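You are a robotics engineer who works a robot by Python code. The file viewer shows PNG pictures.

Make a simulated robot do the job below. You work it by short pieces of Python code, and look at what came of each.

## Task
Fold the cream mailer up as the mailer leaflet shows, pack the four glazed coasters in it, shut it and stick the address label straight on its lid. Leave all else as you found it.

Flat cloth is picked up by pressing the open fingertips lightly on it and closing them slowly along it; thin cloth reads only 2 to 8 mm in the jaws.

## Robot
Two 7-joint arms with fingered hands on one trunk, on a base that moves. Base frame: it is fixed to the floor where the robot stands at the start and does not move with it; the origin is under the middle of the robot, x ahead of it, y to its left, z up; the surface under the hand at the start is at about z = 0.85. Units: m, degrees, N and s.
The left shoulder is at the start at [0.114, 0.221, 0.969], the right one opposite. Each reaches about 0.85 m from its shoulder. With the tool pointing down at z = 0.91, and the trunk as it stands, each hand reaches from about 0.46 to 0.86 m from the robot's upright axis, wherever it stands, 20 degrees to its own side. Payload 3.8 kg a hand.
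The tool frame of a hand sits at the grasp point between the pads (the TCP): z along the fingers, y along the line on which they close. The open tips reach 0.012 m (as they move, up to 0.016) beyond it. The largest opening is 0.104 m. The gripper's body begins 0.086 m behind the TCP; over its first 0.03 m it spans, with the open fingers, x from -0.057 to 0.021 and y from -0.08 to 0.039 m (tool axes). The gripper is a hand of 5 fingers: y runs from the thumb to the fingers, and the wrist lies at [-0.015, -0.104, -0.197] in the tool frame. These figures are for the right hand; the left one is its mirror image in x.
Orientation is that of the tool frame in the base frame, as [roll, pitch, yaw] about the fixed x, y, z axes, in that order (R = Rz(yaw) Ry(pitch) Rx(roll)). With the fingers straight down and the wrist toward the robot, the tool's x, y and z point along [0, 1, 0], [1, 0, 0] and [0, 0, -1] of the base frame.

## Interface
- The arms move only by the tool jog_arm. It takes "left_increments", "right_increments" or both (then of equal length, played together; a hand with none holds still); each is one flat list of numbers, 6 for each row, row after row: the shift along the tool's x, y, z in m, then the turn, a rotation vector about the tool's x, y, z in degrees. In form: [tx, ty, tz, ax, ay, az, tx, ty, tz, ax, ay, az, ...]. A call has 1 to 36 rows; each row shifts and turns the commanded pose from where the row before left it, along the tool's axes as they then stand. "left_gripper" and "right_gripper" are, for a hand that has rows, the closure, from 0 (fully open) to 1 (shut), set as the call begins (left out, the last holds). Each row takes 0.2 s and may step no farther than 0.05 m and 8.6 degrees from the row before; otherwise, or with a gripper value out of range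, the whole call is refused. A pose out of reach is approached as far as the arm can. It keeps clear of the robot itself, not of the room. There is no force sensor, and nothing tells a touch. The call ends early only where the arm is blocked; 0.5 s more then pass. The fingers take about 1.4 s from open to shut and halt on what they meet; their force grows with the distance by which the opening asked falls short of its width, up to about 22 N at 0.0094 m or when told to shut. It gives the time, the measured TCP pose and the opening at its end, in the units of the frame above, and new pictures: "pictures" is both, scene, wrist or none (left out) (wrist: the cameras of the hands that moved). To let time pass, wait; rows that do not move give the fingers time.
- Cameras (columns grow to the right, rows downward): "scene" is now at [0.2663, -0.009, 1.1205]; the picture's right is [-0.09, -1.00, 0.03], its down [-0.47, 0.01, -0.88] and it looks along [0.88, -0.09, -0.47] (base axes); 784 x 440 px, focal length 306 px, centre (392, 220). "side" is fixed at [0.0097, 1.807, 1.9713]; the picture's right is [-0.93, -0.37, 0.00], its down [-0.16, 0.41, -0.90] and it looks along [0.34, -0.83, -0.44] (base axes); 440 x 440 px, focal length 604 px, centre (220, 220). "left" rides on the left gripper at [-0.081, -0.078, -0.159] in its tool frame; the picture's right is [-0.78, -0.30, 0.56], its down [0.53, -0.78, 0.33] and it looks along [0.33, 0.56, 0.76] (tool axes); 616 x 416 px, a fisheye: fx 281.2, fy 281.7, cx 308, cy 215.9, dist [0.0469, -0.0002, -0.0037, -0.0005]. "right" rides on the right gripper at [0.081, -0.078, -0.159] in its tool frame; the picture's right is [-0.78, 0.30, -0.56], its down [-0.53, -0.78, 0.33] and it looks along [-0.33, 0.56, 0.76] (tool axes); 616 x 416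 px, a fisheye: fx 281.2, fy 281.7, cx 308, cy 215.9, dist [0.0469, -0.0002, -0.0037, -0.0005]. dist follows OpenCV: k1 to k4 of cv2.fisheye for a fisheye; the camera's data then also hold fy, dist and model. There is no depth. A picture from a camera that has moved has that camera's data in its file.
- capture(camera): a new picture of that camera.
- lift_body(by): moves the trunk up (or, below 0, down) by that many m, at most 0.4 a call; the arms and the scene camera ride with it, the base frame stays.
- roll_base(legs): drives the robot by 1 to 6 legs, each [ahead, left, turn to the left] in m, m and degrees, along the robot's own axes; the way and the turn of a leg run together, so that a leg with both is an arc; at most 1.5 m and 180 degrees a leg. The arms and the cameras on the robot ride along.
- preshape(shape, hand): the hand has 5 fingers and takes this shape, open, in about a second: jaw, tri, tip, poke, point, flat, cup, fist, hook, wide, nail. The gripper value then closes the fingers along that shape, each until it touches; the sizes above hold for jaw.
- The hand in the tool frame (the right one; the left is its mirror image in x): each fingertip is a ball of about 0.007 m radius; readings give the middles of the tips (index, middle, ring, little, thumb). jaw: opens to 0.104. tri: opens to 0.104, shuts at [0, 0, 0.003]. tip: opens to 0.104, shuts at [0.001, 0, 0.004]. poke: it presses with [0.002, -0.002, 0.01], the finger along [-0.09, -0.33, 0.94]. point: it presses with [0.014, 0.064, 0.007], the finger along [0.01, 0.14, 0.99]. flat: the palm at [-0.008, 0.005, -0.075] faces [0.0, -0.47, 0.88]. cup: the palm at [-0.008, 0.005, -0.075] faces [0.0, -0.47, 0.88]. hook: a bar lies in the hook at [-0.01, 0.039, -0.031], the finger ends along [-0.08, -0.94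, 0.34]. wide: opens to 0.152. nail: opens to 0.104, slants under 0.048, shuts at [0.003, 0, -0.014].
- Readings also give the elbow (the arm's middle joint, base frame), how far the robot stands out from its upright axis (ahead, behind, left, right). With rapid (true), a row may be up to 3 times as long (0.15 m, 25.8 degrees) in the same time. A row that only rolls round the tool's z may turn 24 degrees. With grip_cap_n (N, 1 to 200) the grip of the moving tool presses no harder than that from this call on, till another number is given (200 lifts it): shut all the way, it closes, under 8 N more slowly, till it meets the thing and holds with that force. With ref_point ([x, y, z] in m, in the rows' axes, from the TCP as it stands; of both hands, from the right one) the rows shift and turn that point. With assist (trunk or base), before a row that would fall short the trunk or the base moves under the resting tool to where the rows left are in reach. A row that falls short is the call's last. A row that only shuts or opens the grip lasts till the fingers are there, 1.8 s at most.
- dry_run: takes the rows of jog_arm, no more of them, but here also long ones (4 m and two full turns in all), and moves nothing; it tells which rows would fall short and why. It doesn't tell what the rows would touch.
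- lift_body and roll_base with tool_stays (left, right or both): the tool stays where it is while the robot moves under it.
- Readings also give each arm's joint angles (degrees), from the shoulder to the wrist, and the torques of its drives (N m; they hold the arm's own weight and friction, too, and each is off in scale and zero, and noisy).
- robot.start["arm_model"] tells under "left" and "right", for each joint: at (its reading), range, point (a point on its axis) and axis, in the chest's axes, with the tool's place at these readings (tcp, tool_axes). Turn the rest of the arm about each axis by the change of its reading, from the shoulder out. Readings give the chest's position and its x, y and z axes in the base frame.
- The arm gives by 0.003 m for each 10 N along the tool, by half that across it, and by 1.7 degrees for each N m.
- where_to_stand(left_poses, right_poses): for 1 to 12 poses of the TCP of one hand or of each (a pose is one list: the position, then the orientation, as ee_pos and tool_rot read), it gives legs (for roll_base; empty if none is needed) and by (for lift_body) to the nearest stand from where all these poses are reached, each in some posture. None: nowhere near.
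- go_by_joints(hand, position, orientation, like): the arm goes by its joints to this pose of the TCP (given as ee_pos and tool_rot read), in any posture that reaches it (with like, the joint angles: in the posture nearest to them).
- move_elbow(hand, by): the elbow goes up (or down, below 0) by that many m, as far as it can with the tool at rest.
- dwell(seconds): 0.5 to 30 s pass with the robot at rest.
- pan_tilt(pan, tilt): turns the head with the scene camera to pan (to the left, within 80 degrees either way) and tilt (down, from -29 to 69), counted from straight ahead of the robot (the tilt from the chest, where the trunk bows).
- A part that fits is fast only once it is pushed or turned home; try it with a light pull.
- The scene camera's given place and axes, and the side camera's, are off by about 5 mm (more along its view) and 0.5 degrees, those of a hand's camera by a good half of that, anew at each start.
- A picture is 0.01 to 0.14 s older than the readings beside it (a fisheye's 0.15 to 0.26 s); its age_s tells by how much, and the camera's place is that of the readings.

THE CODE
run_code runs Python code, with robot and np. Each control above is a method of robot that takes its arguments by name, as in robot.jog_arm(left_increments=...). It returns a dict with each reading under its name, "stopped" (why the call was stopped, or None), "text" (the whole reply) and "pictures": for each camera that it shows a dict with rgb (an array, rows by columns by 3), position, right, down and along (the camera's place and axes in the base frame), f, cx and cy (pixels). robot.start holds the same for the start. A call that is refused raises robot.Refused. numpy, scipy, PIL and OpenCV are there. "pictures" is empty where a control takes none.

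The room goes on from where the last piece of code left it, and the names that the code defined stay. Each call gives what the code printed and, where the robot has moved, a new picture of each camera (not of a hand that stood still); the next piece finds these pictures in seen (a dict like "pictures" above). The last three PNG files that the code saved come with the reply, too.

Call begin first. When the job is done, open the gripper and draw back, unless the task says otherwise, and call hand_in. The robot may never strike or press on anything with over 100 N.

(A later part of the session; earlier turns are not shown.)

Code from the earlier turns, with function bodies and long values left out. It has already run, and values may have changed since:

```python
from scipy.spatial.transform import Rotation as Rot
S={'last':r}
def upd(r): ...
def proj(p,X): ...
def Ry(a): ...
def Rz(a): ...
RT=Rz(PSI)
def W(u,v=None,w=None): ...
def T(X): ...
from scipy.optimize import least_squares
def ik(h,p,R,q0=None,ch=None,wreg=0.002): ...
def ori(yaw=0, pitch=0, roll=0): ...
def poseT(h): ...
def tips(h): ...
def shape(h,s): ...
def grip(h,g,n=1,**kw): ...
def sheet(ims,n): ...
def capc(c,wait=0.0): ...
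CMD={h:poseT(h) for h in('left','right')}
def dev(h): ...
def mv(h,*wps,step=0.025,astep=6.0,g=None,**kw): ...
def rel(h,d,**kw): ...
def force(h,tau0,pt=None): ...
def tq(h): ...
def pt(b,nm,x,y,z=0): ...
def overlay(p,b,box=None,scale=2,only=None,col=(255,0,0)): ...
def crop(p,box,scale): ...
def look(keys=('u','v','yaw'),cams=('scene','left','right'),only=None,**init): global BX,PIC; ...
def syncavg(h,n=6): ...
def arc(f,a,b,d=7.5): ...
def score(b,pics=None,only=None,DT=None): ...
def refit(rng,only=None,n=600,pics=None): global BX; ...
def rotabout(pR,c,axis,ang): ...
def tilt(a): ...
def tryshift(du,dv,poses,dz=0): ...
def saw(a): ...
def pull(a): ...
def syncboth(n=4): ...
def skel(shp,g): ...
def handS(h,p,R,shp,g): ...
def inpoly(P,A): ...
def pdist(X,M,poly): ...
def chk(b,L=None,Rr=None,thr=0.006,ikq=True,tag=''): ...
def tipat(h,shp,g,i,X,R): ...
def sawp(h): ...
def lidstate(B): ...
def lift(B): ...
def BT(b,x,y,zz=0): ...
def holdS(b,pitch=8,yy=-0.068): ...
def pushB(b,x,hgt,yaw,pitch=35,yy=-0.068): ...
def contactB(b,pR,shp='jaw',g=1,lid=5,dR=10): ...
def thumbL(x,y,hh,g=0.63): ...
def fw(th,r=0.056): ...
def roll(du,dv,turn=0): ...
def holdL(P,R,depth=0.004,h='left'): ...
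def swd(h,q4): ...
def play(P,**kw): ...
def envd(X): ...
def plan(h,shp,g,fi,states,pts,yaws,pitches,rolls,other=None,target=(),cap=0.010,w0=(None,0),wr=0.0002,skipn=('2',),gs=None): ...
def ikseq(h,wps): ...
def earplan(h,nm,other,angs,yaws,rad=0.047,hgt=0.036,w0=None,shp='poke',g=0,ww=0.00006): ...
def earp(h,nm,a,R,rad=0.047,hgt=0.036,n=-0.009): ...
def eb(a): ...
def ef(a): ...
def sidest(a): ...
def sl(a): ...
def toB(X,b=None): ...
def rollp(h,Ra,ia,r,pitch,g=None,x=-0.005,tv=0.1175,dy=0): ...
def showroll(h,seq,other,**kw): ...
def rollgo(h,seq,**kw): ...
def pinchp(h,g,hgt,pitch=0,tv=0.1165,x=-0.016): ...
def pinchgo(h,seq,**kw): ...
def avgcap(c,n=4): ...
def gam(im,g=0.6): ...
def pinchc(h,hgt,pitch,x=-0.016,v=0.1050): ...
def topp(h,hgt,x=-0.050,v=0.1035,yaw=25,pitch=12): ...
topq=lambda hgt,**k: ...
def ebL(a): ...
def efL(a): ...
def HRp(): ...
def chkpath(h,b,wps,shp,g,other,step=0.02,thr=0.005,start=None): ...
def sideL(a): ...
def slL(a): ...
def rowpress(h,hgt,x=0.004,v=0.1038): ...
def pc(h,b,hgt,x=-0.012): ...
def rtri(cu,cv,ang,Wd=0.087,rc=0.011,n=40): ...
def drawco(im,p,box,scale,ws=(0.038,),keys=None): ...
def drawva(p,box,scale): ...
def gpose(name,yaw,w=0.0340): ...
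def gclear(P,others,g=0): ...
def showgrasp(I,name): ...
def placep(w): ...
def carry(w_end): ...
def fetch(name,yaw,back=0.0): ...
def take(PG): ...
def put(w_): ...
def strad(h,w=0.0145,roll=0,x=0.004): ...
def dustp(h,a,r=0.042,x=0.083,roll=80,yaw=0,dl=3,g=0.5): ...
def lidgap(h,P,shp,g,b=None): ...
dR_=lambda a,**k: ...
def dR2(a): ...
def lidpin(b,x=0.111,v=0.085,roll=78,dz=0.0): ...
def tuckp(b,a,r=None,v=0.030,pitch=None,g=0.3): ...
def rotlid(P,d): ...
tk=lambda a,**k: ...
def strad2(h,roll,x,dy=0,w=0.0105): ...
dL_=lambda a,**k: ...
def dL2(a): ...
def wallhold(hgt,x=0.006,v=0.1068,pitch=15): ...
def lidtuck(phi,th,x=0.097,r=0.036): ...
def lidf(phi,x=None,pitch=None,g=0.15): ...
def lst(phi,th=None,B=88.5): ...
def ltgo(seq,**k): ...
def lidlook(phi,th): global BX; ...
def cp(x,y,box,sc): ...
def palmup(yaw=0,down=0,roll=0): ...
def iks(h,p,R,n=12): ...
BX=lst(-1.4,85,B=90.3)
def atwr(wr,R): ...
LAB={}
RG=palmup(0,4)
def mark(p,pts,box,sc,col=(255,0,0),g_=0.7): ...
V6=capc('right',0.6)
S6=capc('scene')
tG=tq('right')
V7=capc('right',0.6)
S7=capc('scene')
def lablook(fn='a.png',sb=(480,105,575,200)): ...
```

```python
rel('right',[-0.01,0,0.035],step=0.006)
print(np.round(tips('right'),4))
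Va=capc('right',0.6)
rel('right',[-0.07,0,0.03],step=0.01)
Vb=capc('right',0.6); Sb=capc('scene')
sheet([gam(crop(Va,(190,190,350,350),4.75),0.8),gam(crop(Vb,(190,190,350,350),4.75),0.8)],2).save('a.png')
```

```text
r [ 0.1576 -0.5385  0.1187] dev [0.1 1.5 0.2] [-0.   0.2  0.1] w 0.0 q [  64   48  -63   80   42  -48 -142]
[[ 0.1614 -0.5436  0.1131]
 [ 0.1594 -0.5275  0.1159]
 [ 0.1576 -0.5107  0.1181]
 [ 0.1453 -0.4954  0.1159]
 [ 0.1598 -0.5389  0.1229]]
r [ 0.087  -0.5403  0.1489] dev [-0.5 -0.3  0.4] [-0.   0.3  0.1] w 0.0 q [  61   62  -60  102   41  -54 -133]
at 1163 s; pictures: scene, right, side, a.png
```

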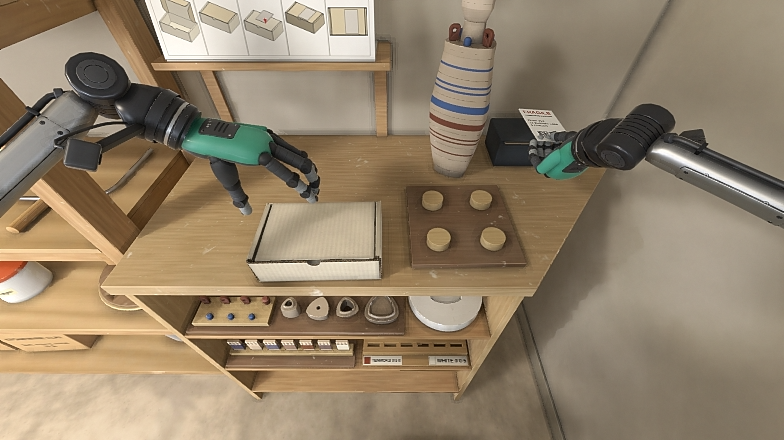

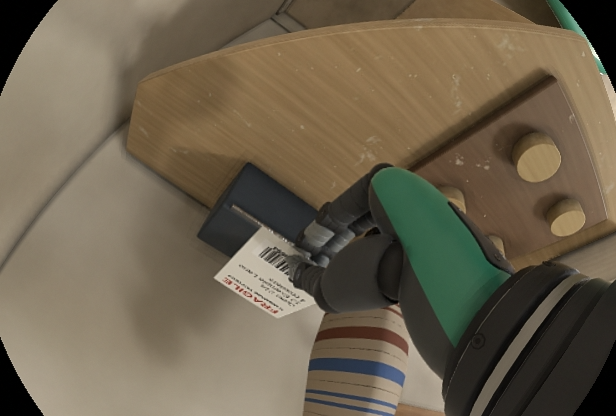

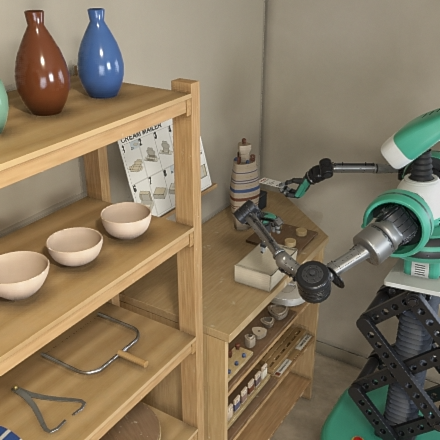

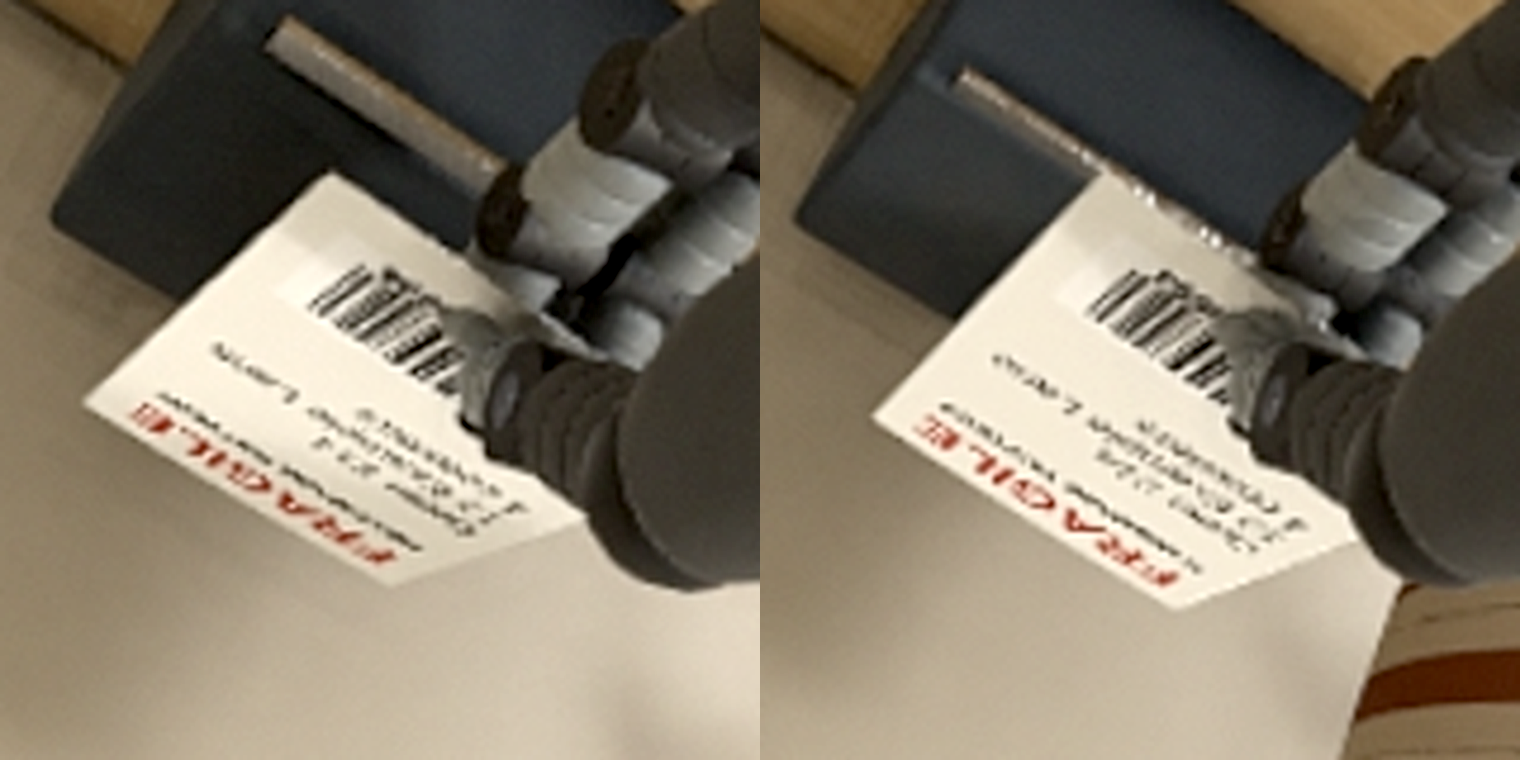

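```python
VV=[]
for k in range(4):
    VV.append(capc('right',0.5)); print(np.round(S['right_fingertips'],4).tolist() if k==0 else '', np.round((tips('right')-poseT('right')[0])@poseT('right')[1],4)[[0,1,2,4]].tolist())
sheet([gam(crop(v,(200,210,330,330),5),0.8) for v in VV],2).save('a.png')
```

```text
[[0.0073, 0.0046, 0.0033], [-0.0104, 0.004, 0.0031], [-0.0279, 0.0015, 0.0004], [-0.0431, 0.0037, -0.0119], [-0.0005, -0.0036, 0.003]] [[0.0073, 0.0046, 0.0033], [-0.0104, 0.004, 0.0031], [-0.0279, 0.0015, 0.0004], [-0.0005, -0.0036, 0.003]]
 [[0.0049, 0.005, 0.003], [-0.0104, 0.004, 0.0031], [-0.0279, 0.0015, 0.0004], [-0.0005, -0.0036, 0.003]]
 [[0.0049, 0.005, 0.003], [-0.0104, 0.004, 0.0031], [-0.0279, 0.0015, 0.0004], [-0.0005, -0.0036, 0.003]]
 [[0.0049, 0.005, 0.003], [-0.0104, 0.004, 0.0031], [-0.0279, 0.0015, 0.0004], [-0.0005, -0.0036, 0.003]]
at 1165 s; pictures: scene, side, a.png
```

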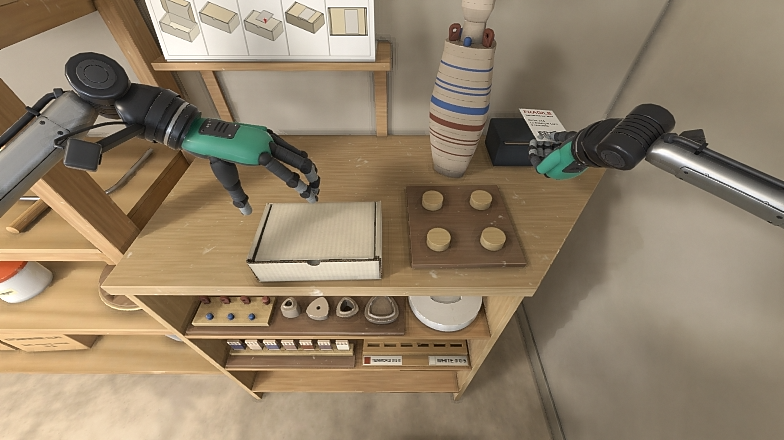

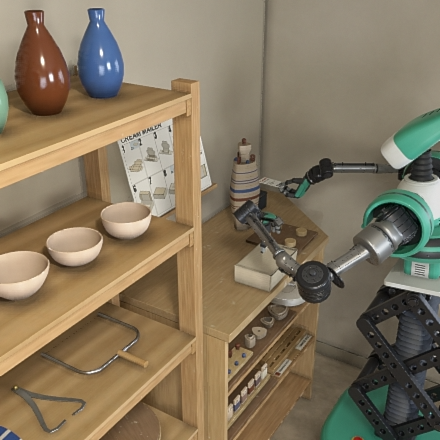

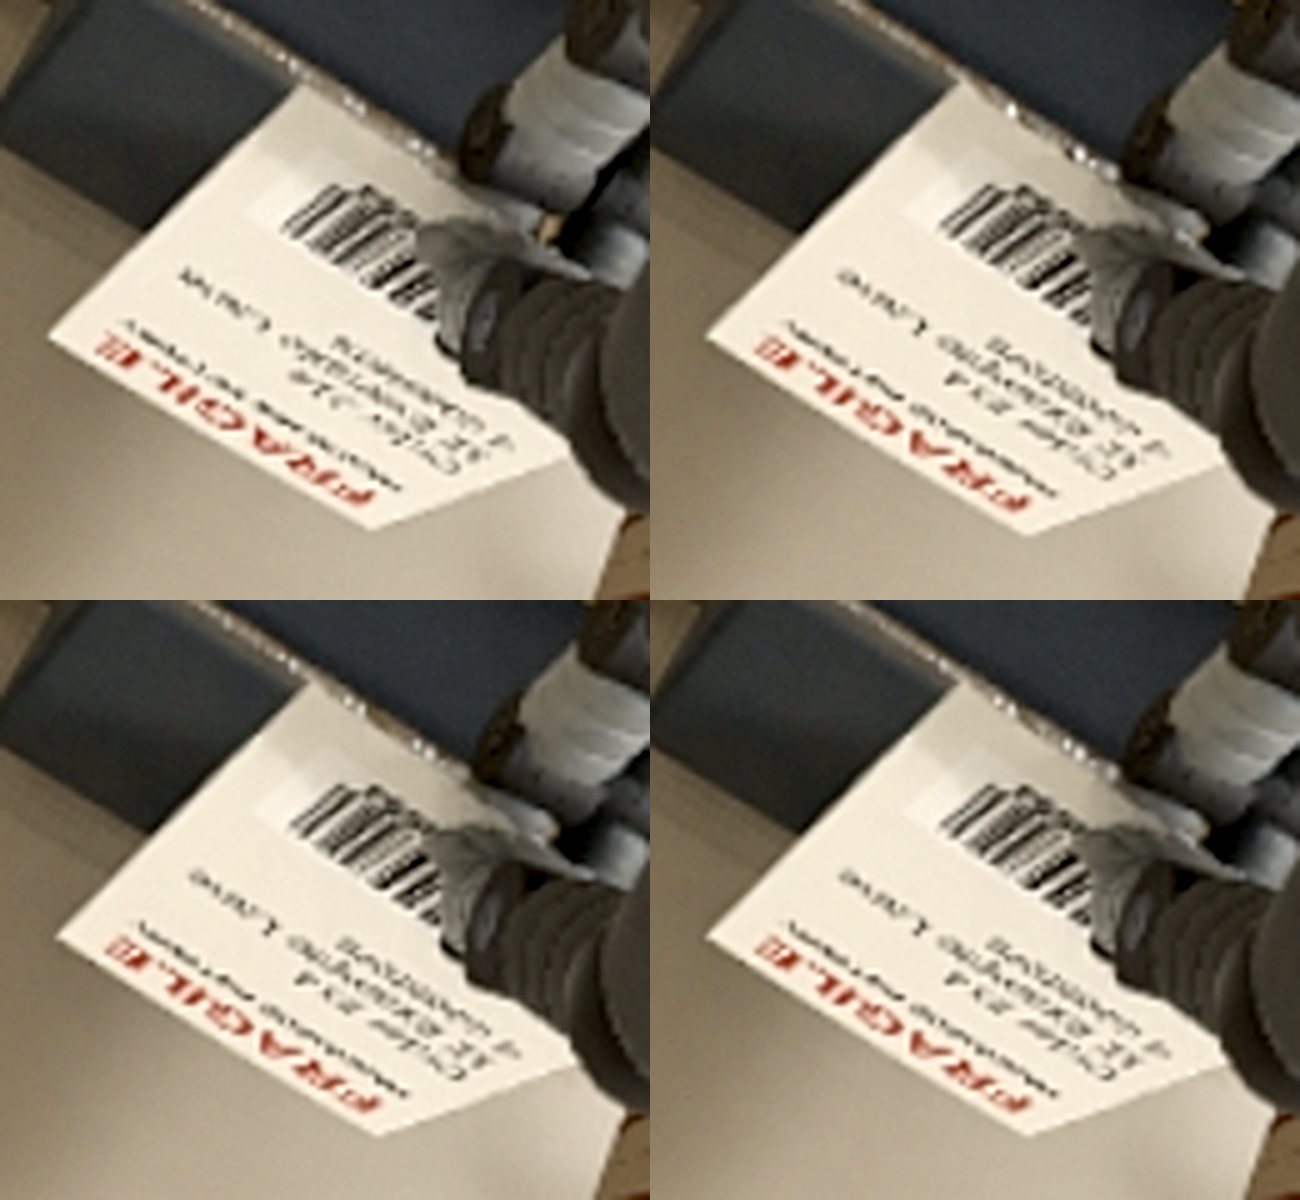

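```python
RP=ori(BX['yaw']-90,19)
def pokeL(x,v,hgt,R=None): return tipat('left','poke',1,0,BT(BX,x,v,hgt),RP if R is None else R)
wl=[pokeL(0.03,0.10,0.17)]
ikseq('left',wl+[pokeL(0.05,-0.019,0.076)]); chkpath('left',BX,wl,'jaw',0.1,None)
mv('left',*wl,step=0.015)
shape('left','poke'); print(np.round(tips('left'),4),np.round(BT(BX,0.03,0.10,0.17),4))
wr=[(np.array([0.0,-0.53,0.155]),palmup(0,6)),(np.array([-0.06,-0.45,0.16]),palmup(0,8)),(np.array([-0.09,-0.33,0.165]),palmup(1,10)),(np.array([-0.11,-0.2,0.17]),palmup(1.5,12)),(np.array([-0.118,-0.115,0.165]),palmup(1.6,14)),(np.array([-0.118,-0.115,0.10]),palmup(1.6,22))]
q=np.array(S['right_joint angles'],float)
for p_,R_ in wr:
    q,e,ea,pts=ik('right',W(p_),RT@R_,q); tipL=p_+R_@[-0.04,0,0.11]; print(np.round(q).astype(int),np.round(T(pts[3]),2),np.round(p_,2),'label-vase',round(np.hypot(tipL[0]-0.18,tipL[1]+0.37),3))
chkpath('right',BX,wr,'jaw',1,(CMD['left'],'poke',1))
```

```text
[ 57  48 -33  76 113 -91 -69] [ 54  35 -40  73 104 -78 -70]
5 steps {}
l [-0.0442  0.0085  0.173 ] dev [1.8 0.1 0.2] [0.3 0.1 0.3] w 0.0933 q [ 58  48 -32  76 112 -91 -69]
[[-0.0457  0.001   0.1708]
 [-0.0356  0.0257  0.2154]
 [-0.0201  0.0321  0.2197]
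 [-0.0066  0.035   0.2226]
 [-0.0549  0.0199  0.2097]] [-0.0479  0.0042  0.17  ]
[  57   75  -60  122   40  -57 -123] [-0.44 -0.73  0.3 ] [ 0.   -0.53  0.16] label-vase 0.139
[  57   69  -62  136   35  -74 -112] [-0.42 -0.71  0.28] [-0.06 -0.45  0.16] label-vase 0.137
[  63   45  -69  135   29  -95 -104] [-0.33 -0.63  0.23] [-0.09 -0.33  0.16] label-vase 0.182
[  67   17  -75  121   26 -108  -98] [-0.27 -0.5   0.22] [-0.11 -0.2   0.17] label-vase 0.281
[  69    0  -77  106   26 -109  -96] [-0.26 -0.42  0.22] [-0.12 -0.12  0.16] label-vase 0.355
[  64    1  -78  101   28 -103  -97] [-0.27 -0.43  0.2 ] [-0.12 -0.12  0.1 ] label-vase 0.357
34 steps {}
at 1168 s; pictures: scene, left, side
```

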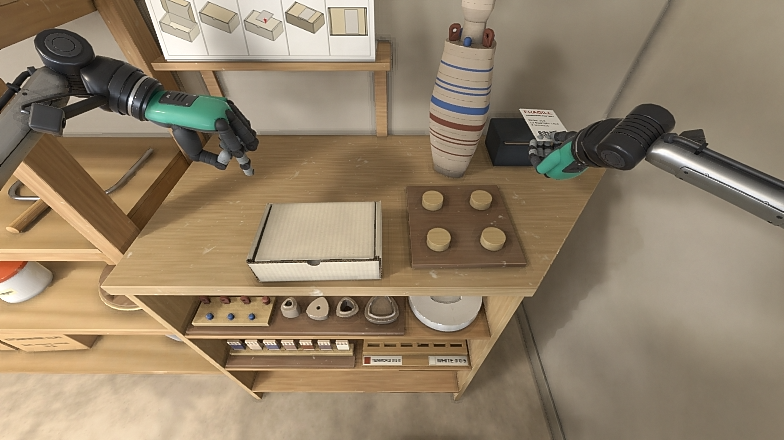

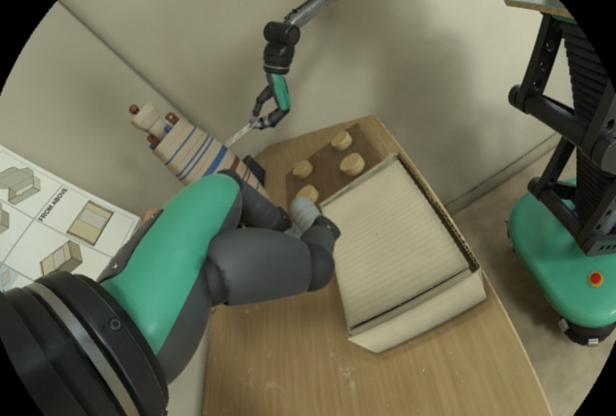

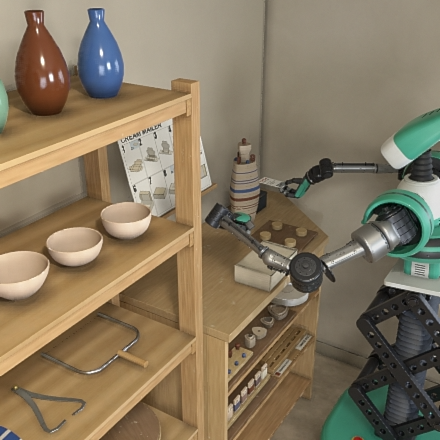

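```python
wr=[(np.array([0.04,-0.535,0.15]),palmup(-14,6)),(np.array([-0.02,-0.48,0.155]),palmup(-16,8)),(np.array([-0.055,-0.40,0.16]),palmup(-8,8)),(np.array([-0.07,-0.32,0.165]),palmup(0,8))]
q=np.array(S['right_joint angles'],float); ok=True
for p_,R_ in wr:
    q,e,ea,pts=ik('right',W(p_),RT@R_,q); tipL=p_+R_@[-0.04,0,0.11]; dv_=np.hypot(tipL[0]-0.18,tipL[1]+0.37); print(np.round(q).astype(int),np.round(T(pts[3]),2),np.round(p_,2),'label-vase',round(dv_,3))
    ok&=T(pts[3])[1]>-0.705 and dv_>0.115
chkpath('right',BX,wr,'jaw',1,(CMD['left'],'poke',1))
if ok:
    for w_ in wr:
        mv('right',w_,step=0.012,astep=4,quiet=True); el=T(S['right_elbow']); print(np.round(S['right_joint angles']).astype(int),np.round(el,3),dev('right')[0])
        if el[1]<-0.72: break
    Vc=capc('right',0.5); gam(crop(Vc,(200,210,330,330),5),0.8).save('a.png')
```

```text
[  59   61  -60  112   32  -71 -114] [-0.38 -0.69  0.26] [ 0.04 -0.54  0.15] label-vase 0.155
[  59   59  -61  124   29  -85 -105] [-0.38 -0.69  0.25] [-0.02 -0.48  0.16] label-vase 0.132
[  60   52  -65  131   27  -91 -104] [-0.35 -0.66  0.24] [-0.06 -0.4   0.16] label-vase 0.122
[  62   41  -69  130   25  -95 -105] [-0.32 -0.62  0.22] [-0.07 -0.32  0.16] label-vase 0.167
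18 steps {}
[  59   61  -60  112   32  -71 -114] [-0.385 -0.692  0.263] [0.2 0.4 0.6]
[  58   59  -61  124   29  -85 -105] [-0.377 -0.688  0.254] [-1.3 -1.3  2. ]
[  59   51  -64  131   26  -92 -104] [-0.357 -0.665  0.236] [-1.6  1.1 -0.2]
[  61   41  -68  131   25  -95 -106] [-0.323 -0.618  0.225] [-1.6  0.4  0.2]
at 1176 s; pictures: scene, right, side, a.png
```

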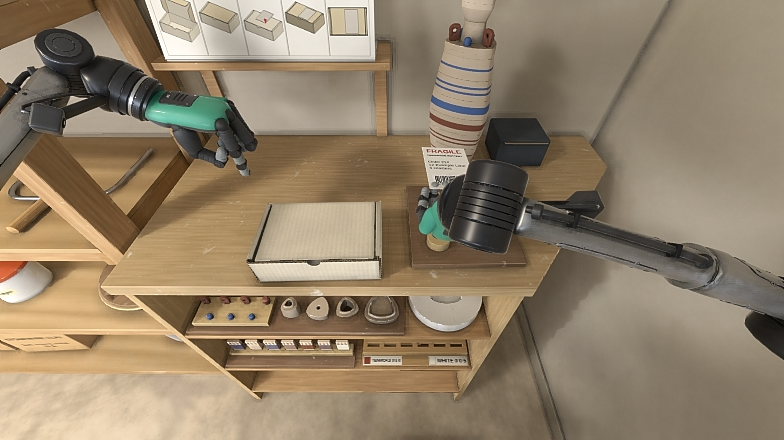

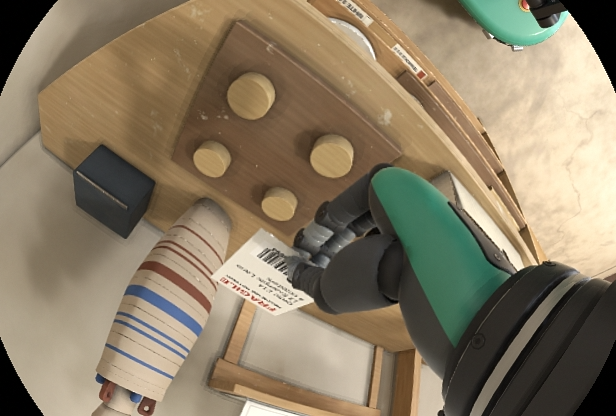

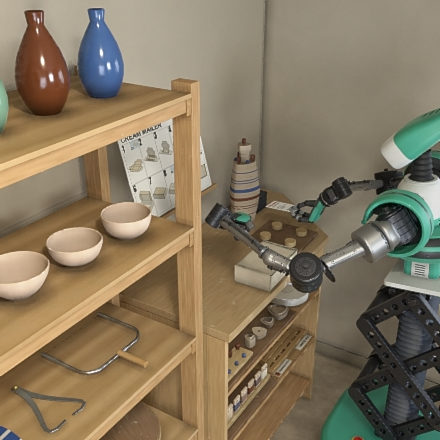

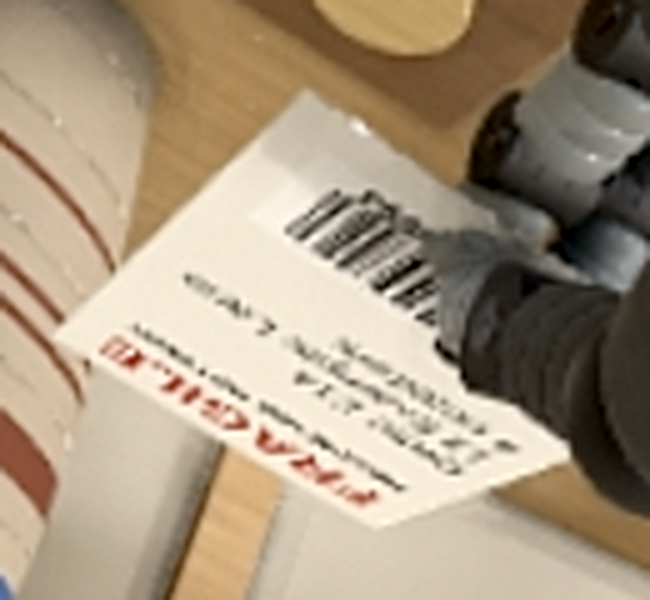

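```python
look(None,cams=('scene','left')); refit(dict(lid=1,B=1,u=0.003,v=0.003,yaw=1,F=1),n=200,only=['lid','F','L','R','sL','sR'])
PIC0=dict(PIC)
sheet([overlay(PIC['scene'],BX,(235,185,395,305),4.75,only=['lid','F','L','R']),overlay(PIC['left'],BX,(290,140,530,320),3.17,only=['lid','F','L','R'])],2).save('a.png')
upd(robot.move_elbow(hand='right',by=0.07)); print(np.round(T(S['right_elbow']),3),np.round(S['right_joint angles']))
wr=[(np.array([-0.10,-0.22,0.16]),palmup(1,12)),(np.array([-0.118,-0.117,0.145]),palmup(1.6,18))]
ikseq('right',wr); chkpath('right',BX,wr,'jaw',1,(CMD['left'],'poke',1))
mv('right',*wr,step=0.012,astep=4)
PIC={c:capc(c,0.5 if c=='right' else 0) for c in ('right','left','scene')}
sheet([gam(crop(PIC['right'],(190,190,350,350),4.75),0.8),gam(crop(PIC['left'],(290,120,510,340),3.45),0.8)],2).save('b.png')
```

```text
{'lid': 91.836, 'B': 90.09, 'u': -0.0752, 'v': -0.0965, 'yaw': 1.4366, 'F': 84.7993} score 0.8
[-0.3   -0.632  0.289] [ 81.  44. -87. 131.  33. -89. -94.]
[ 81  23 -86 122  37 -99 -88] [  80    3  -86  104   41 -101  -87]
12 steps {}
r [-0.1214 -0.117   0.1441] dev [-3.4 -0.  -0.9] [-0.1 -0.2 -0.1] w 0.0 q [  80    2  -86  104   40 -101  -87]
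at 1182 s; pictures: scene, right, side, a.png, b.png
```

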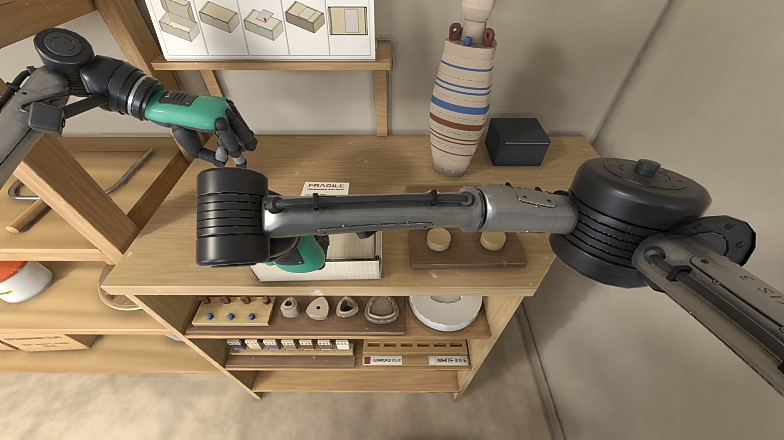

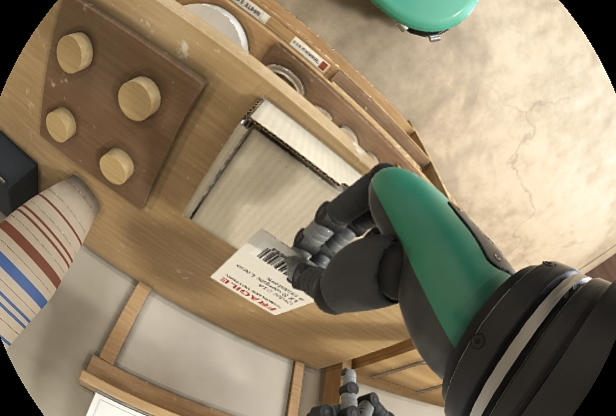

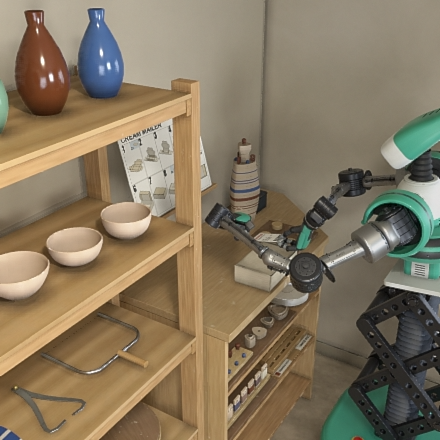

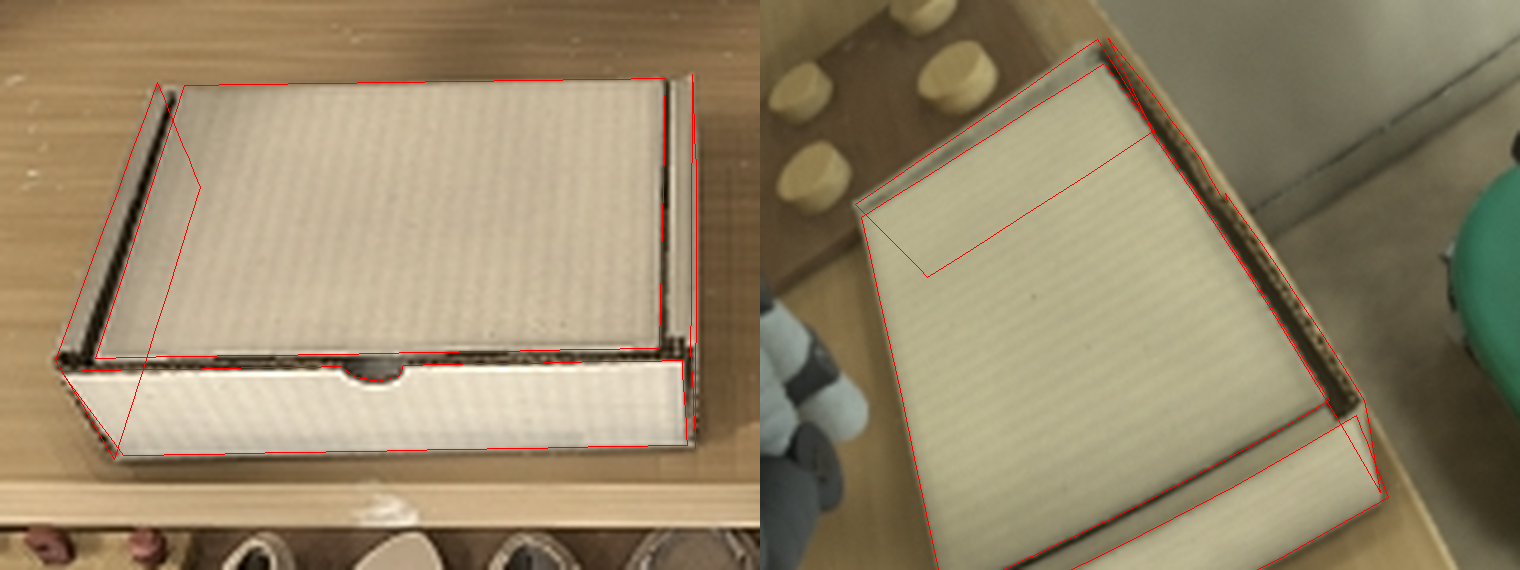

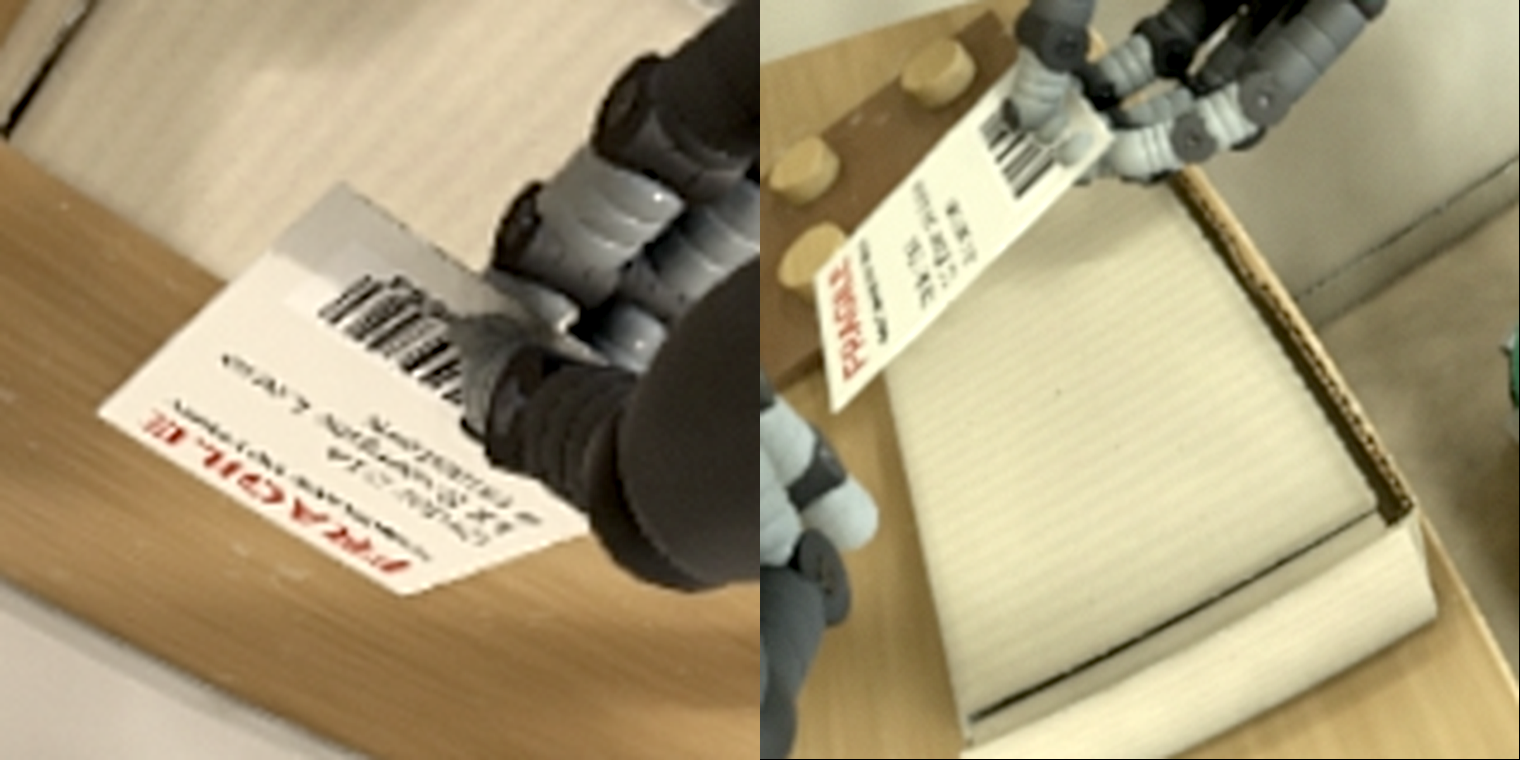

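```python
LW,LL=0.076,0.115
LC=dict(FR=(-.5,-.5),FL=(-.5,.5),BR=(.5,-.5),BL=(.5,.5))
def lcorn(c,R,k,sz=None):
    w_,l_=sz or (LW,LL); return c+R@[LC[k][0]*l_,LC[k][1]*w_,0]
def fitlab(obs,c0,R0,size=False):
    def f(x):
        c=c0+x[:3]; R=Rot.from_rotvec(x[3:6]).as_matrix()@R0; sz=(LW+x[6],LL+x[7])
        return np.r_[np.concatenate([proj(p_,W(lcorn(c,R,k,sz)))-np.array(uv) for p_,k,uv in obs]),x[6:8]*(100 if size else 1e4)]
    s=least_squares(f,np.zeros(8),x_scale=[.001]*3+[.01]*3+[.001]*2); x=s.x
    print('res',np.round(s.fun[:-2],1).tolist(),'size',round(LW+x[6],4),round(LL+x[7],4))
    return c0+x[:3],Rot.from_rotvec(x[3:6]).as_matrix()@R0
def labrep(c,R):
    Rb_=Rz(BX['yaw']).T@R; rpy=Rot.from_matrix(Rb_).as_euler('xyz',degrees=True)
    print('centre',np.round(toB(c),4),'roll,pitch,yaw',np.round(rpy,1),{k:np.round(toB(lcorn(c,R,k)),4).tolist() for k in LC})
gam(crop(PIC['scene'],(290,170,370,210),12),1).save('a.png')
br_=(190,190);bl_=(290,120)
obs=[(PIC['right'],'FR',cp(339,181,br_,4.75)),(PIC['right'],'BR',cp(98,412,br_,4.75)),(PIC['right'],'BL',cp(403,596,br_,4.75)),
     (PIC['left'],'BR',cp(53,276,bl_,3.45)),(PIC['left'],'BL',cp(73,412,bl_,3.45)),(PIC['left'],'FL',cp(354,136,bl_,3.45))]
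pT,RTl=poseT('right')
c0=pT+RTl@[0,0,0.05]; R0=Ry(18)
for sz in (True,False):
    c,R=fitlab(obs,c0,R0,size=sz); labrep(c,R)
print('in tool',np.round(RTl.T@(c-pT),4),np.round(RTl.T@R,3))
print([np.round(proj(PIC['scene'],W(lcorn(c,R,k))),1) for k in ('BL','BR')])
```

```text
res [-0.0, 0.1, -0.2, 0.1, 0.2, -0.2, 0.3, 0.2, -0.3, -0.2, 0.1, 0.0] size 0.0762 0.1145
centre [ 0.0017 -0.0192  0.1339] roll,pitch,yaw [ 4.1 11.1  2.4] {'FR': [-0.0536, -0.0595, 0.1423], 'FL': [-0.0557, 0.0163, 0.1476], 'BR': [0.0592, -0.0547, 0.1201], 'BL': [0.057, 0.0211, 0.1255]}
res [0.1, 0.0, -0.2, 0.2, -0.0, -0.4, 0.2, 0.3, -0.4, -0.0, 0.2, -0.2] size 0.076 0.115
centre [ 0.0017 -0.0192  0.1338] roll,pitch,yaw [ 4.  11.2  2.5] {'FR': [-0.0535, -0.0596, 0.1424], 'FL': [-0.0557, 0.0162, 0.1476], 'BR': [0.0592, -0.0547, 0.1201], 'BL': [0.057, 0.0211, 0.1253]}
in tool [-0.0004 -0.0051  0.0492] [[-0.04  -0.997  0.064]
 [-0.115 -0.059 -0.992]
 [ 0.993 -0.047 -0.113]]
[array([305.7, 180.6]), array([349.3, 181.5])]
at 1182 s; pictures: a.png
```

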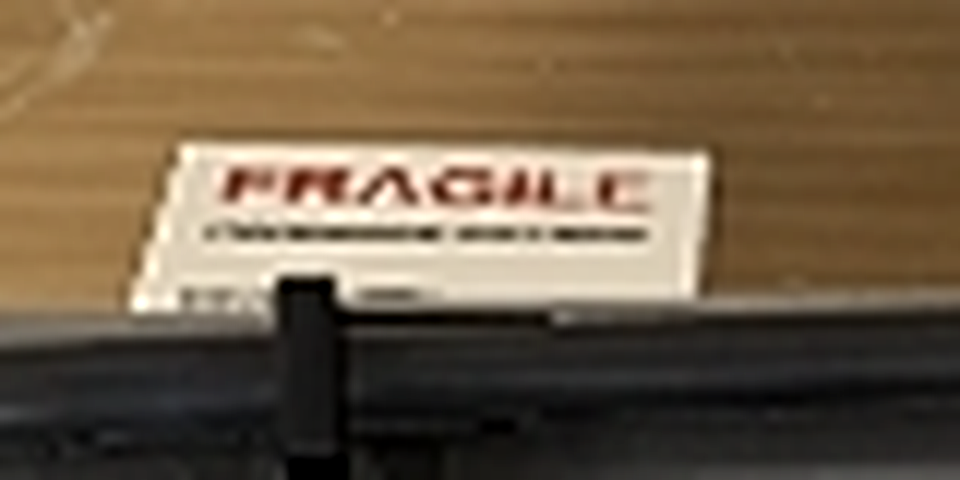

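```python
LT=(RTl.T@(c-pT),RTl.T@R)   # label in tool
UF,VC=0.0585,-0.019
def labpose(hgt,al,uf=None,vc=None,dyaw=0):
    Rd=Rz(BX['yaw']+dyaw)@Ry(al); cd=BT(BX,UF if uf is None else uf,VC if vc is None else vc,hgt)-Rd@[LL/2,0,0]
    Rt=Rd@LT[1].T; return (cd-Rt@LT[0],Rt)
def labnow():
    p_,R_=poseT('right'); return p_+R_@LT[0],R_@LT[1]
for hg_ in (0.078,0.066): chk(BX,Rr=(labpose(hg_,16),'jaw',1),thr=0.02)
CMD['right']=(CMD['right'][0]+[-0.002,0,0],CMD['right'][1])
mv('right',labpose(0.10,15),labpose(0.078,16),step=0.005,astep=1.5)
def labview():
    global PIC
    PIC={c_:capc(c_,0.6 if c_=='right' else 0) for c_ in ('right','left','scene')}
    c_,R_=labnow(); P4=[lcorn(c_,R_,k) for k in LC]
    m=proj(PIC['left'],W(c_)); global bl_; bl_=(int(m[0])-80,int(m[1])-80)
    sheet([mark(PIC['right'],P4,(190,190,350,350),4.75,g_=1),mark(PIC['left'],P4,(*bl_,bl_[0]+160,bl_[1]+160),4.75,g_=1)],2).save('a.png')
    labrep(c_,R_)
labview()
```

```text
R q[  78    0  -87   98   43 -101  -89] 
 R q[  77    0  -89   97   42 -100  -88] F:middle1 8, lid:middle1 14, tuck:middle1 14
r [-0.1181 -0.1143  0.1081] dev [0.8 0.7 0.2] [-0.3 -0.3  0.1] w 0.0 q [  78   -1  -88   97   42 -101  -89]
centre [ 0.0043 -0.0183  0.0939] roll,pitch,yaw [-0.3 15.7  0.1] {'FR': [-0.051, -0.0564, 0.1096], 'FL': [-0.0512, 0.0196, 0.1092], 'BR': [0.0597, -0.0562, 0.0785], 'BL': [0.0595, 0.0198, 0.0781]}
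at 1185 s; pictures: scene, right, side, a.png
```

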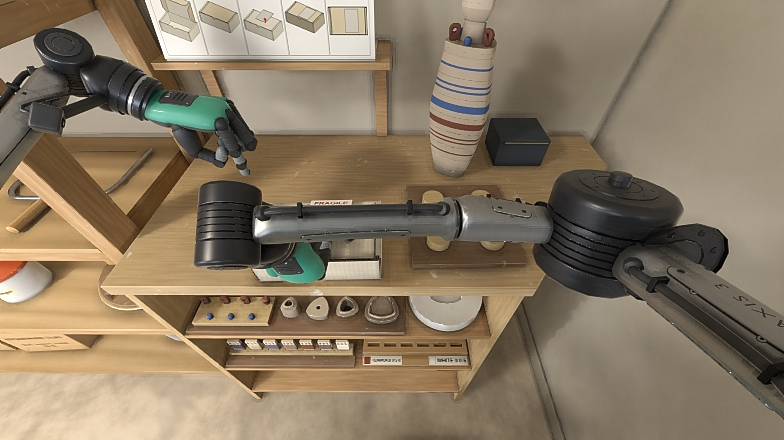

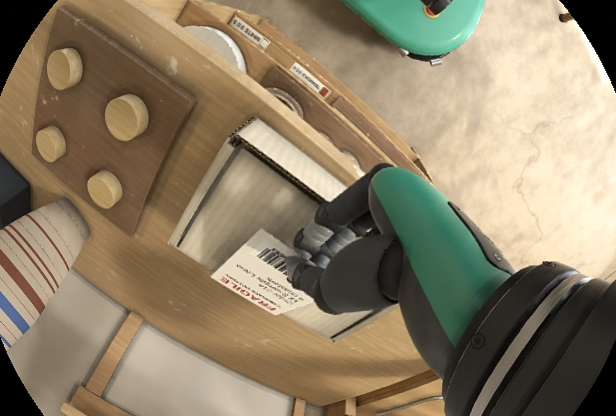

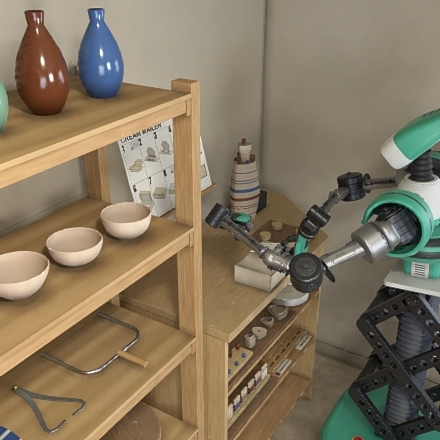

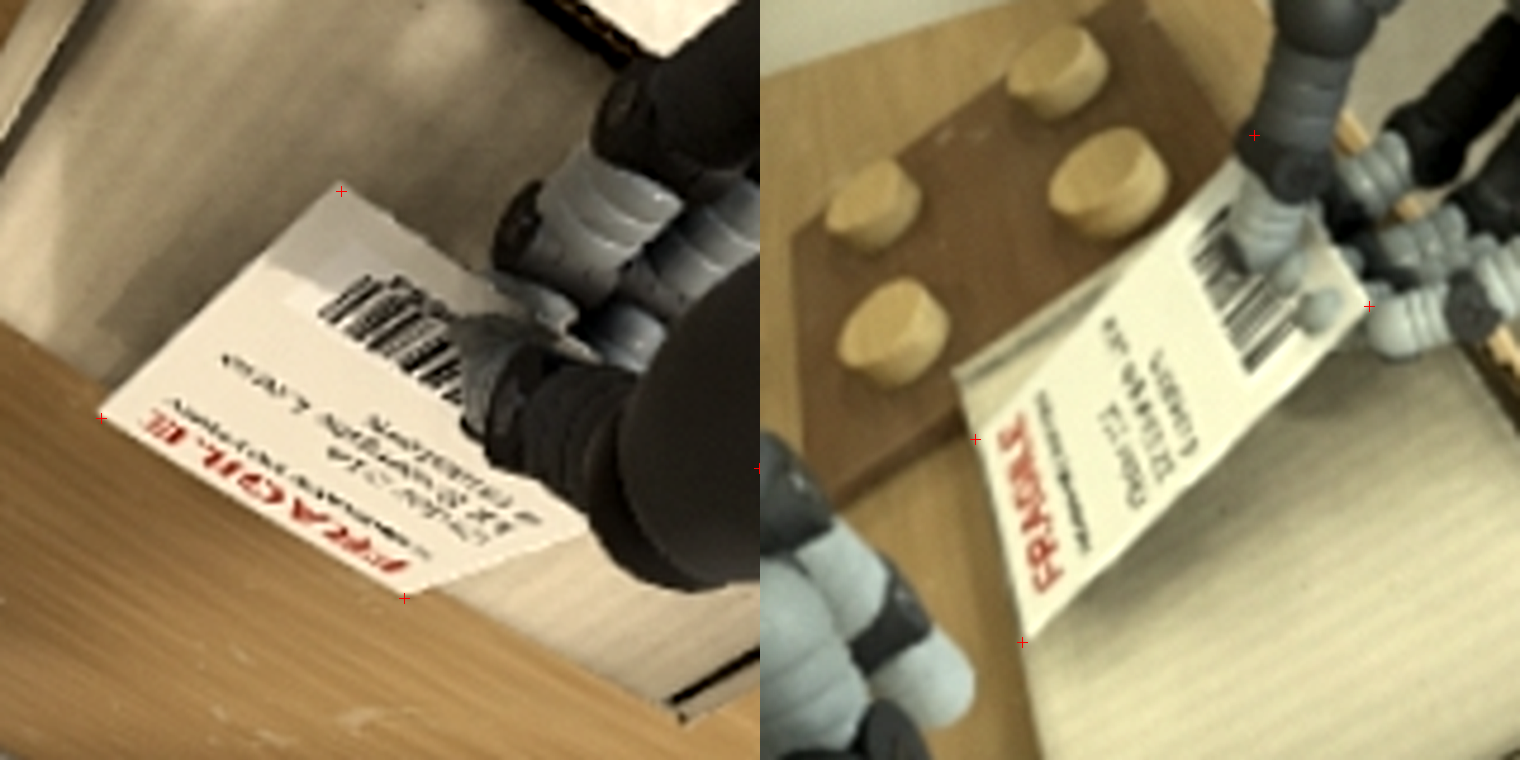

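```python
B0=dict(BX)
refit(dict(u=0.002,v=0.002,yaw=0.7),n=100,only=['lid','F','L','R','sL','sR'],pics=[PIC['right'],PIC['left']])
obs=[(PIC['right'],'FR',cp(339,181,br_,4.75)),(PIC['right'],'BR',cp(98,412,br_,4.75)),(PIC['right'],'BL',cp(405,595,br_,4.75)),
     (PIC['left'],'BL',cp(267,638,bl_,4.75)),(PIC['left'],'FL',cp(607,301,bl_,4.75)),(PIC['left'],'BR',cp(215,432,bl_,4.75))]
c,R=fitlab(obs,*labnow()); labrep(c,R)
sheet([overlay(PIC['right'],BX,(150,105,400,355),3.04,only=['lid','F','L','R']),overlay(PIC['left'],BX,(290,130,520,360),3.3,only=['lid','F','L','R'])],2).save('a.png')
print([np.round(toB(pt(BX,'lid',x,0,-0.0015)),4) for x in (0,0.009,0.066,0.1315)])
```

```text
{'u': -0.075, 'v': -0.097, 'yaw': 1.3514} score 0.66
res [-0.2, 0.3, 0.1, 0.2, -0.5, -0.1, -0.5, -0.3, 0.9, -0.1, 0.7, 0.6] size 0.076 0.115
centre [ 0.0031 -0.019   0.094 ] roll,pitch,yaw [-0.2 15.8  0.1] {'FR': [-0.0521, -0.0571, 0.1097], 'FL': [-0.0523, 0.0189, 0.1095], 'BR': [0.0586, -0.0569, 0.0785], 'BL': [0.0583, 0.0191, 0.0783]}
[array([0.0669, 0.    , 0.066 ]), array([ 0.0579, -0.    ,  0.0657]), array([ 0.0009, -0.    ,  0.0638]), array([-0.0646, -0.    ,  0.0616])]
at 1185 s; pictures: a.png
```

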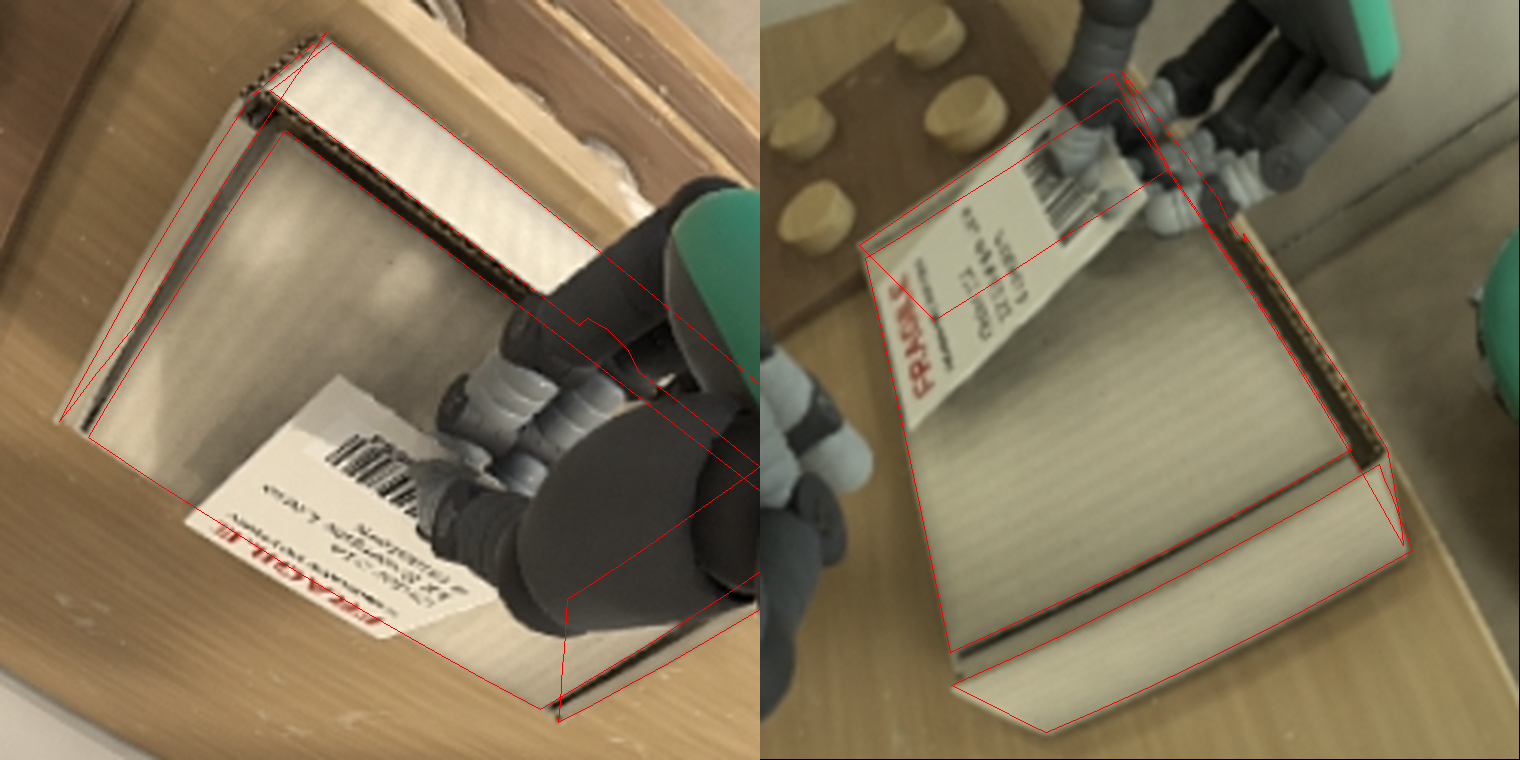

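```python
tD=tq('right')
rel('right',[0,0,-0.0095],step=0.002)
labview(); print(force('right',tD))
```

```text
r [-0.1186 -0.1155  0.0977] dev [ 0.3 -0.5 -0.7] [-0.3 -0.3  0.2] w 0.0 q [  77    0  -89   97   42 -100  -88]
centre [ 0.0032 -0.0189  0.0844] roll,pitch,yaw [-0.3 15.7  0.2] {'FR': [-0.052, -0.057, 0.1001], 'FL': [-0.0523, 0.019, 0.0997], 'BR': [0.0587, -0.0567, 0.069], 'BL': [0.0584, 0.0193, 0.0686]}
[ 0.5 -0.1 -0.7]
at 1187 s; pictures: scene, right, side, a.png
```

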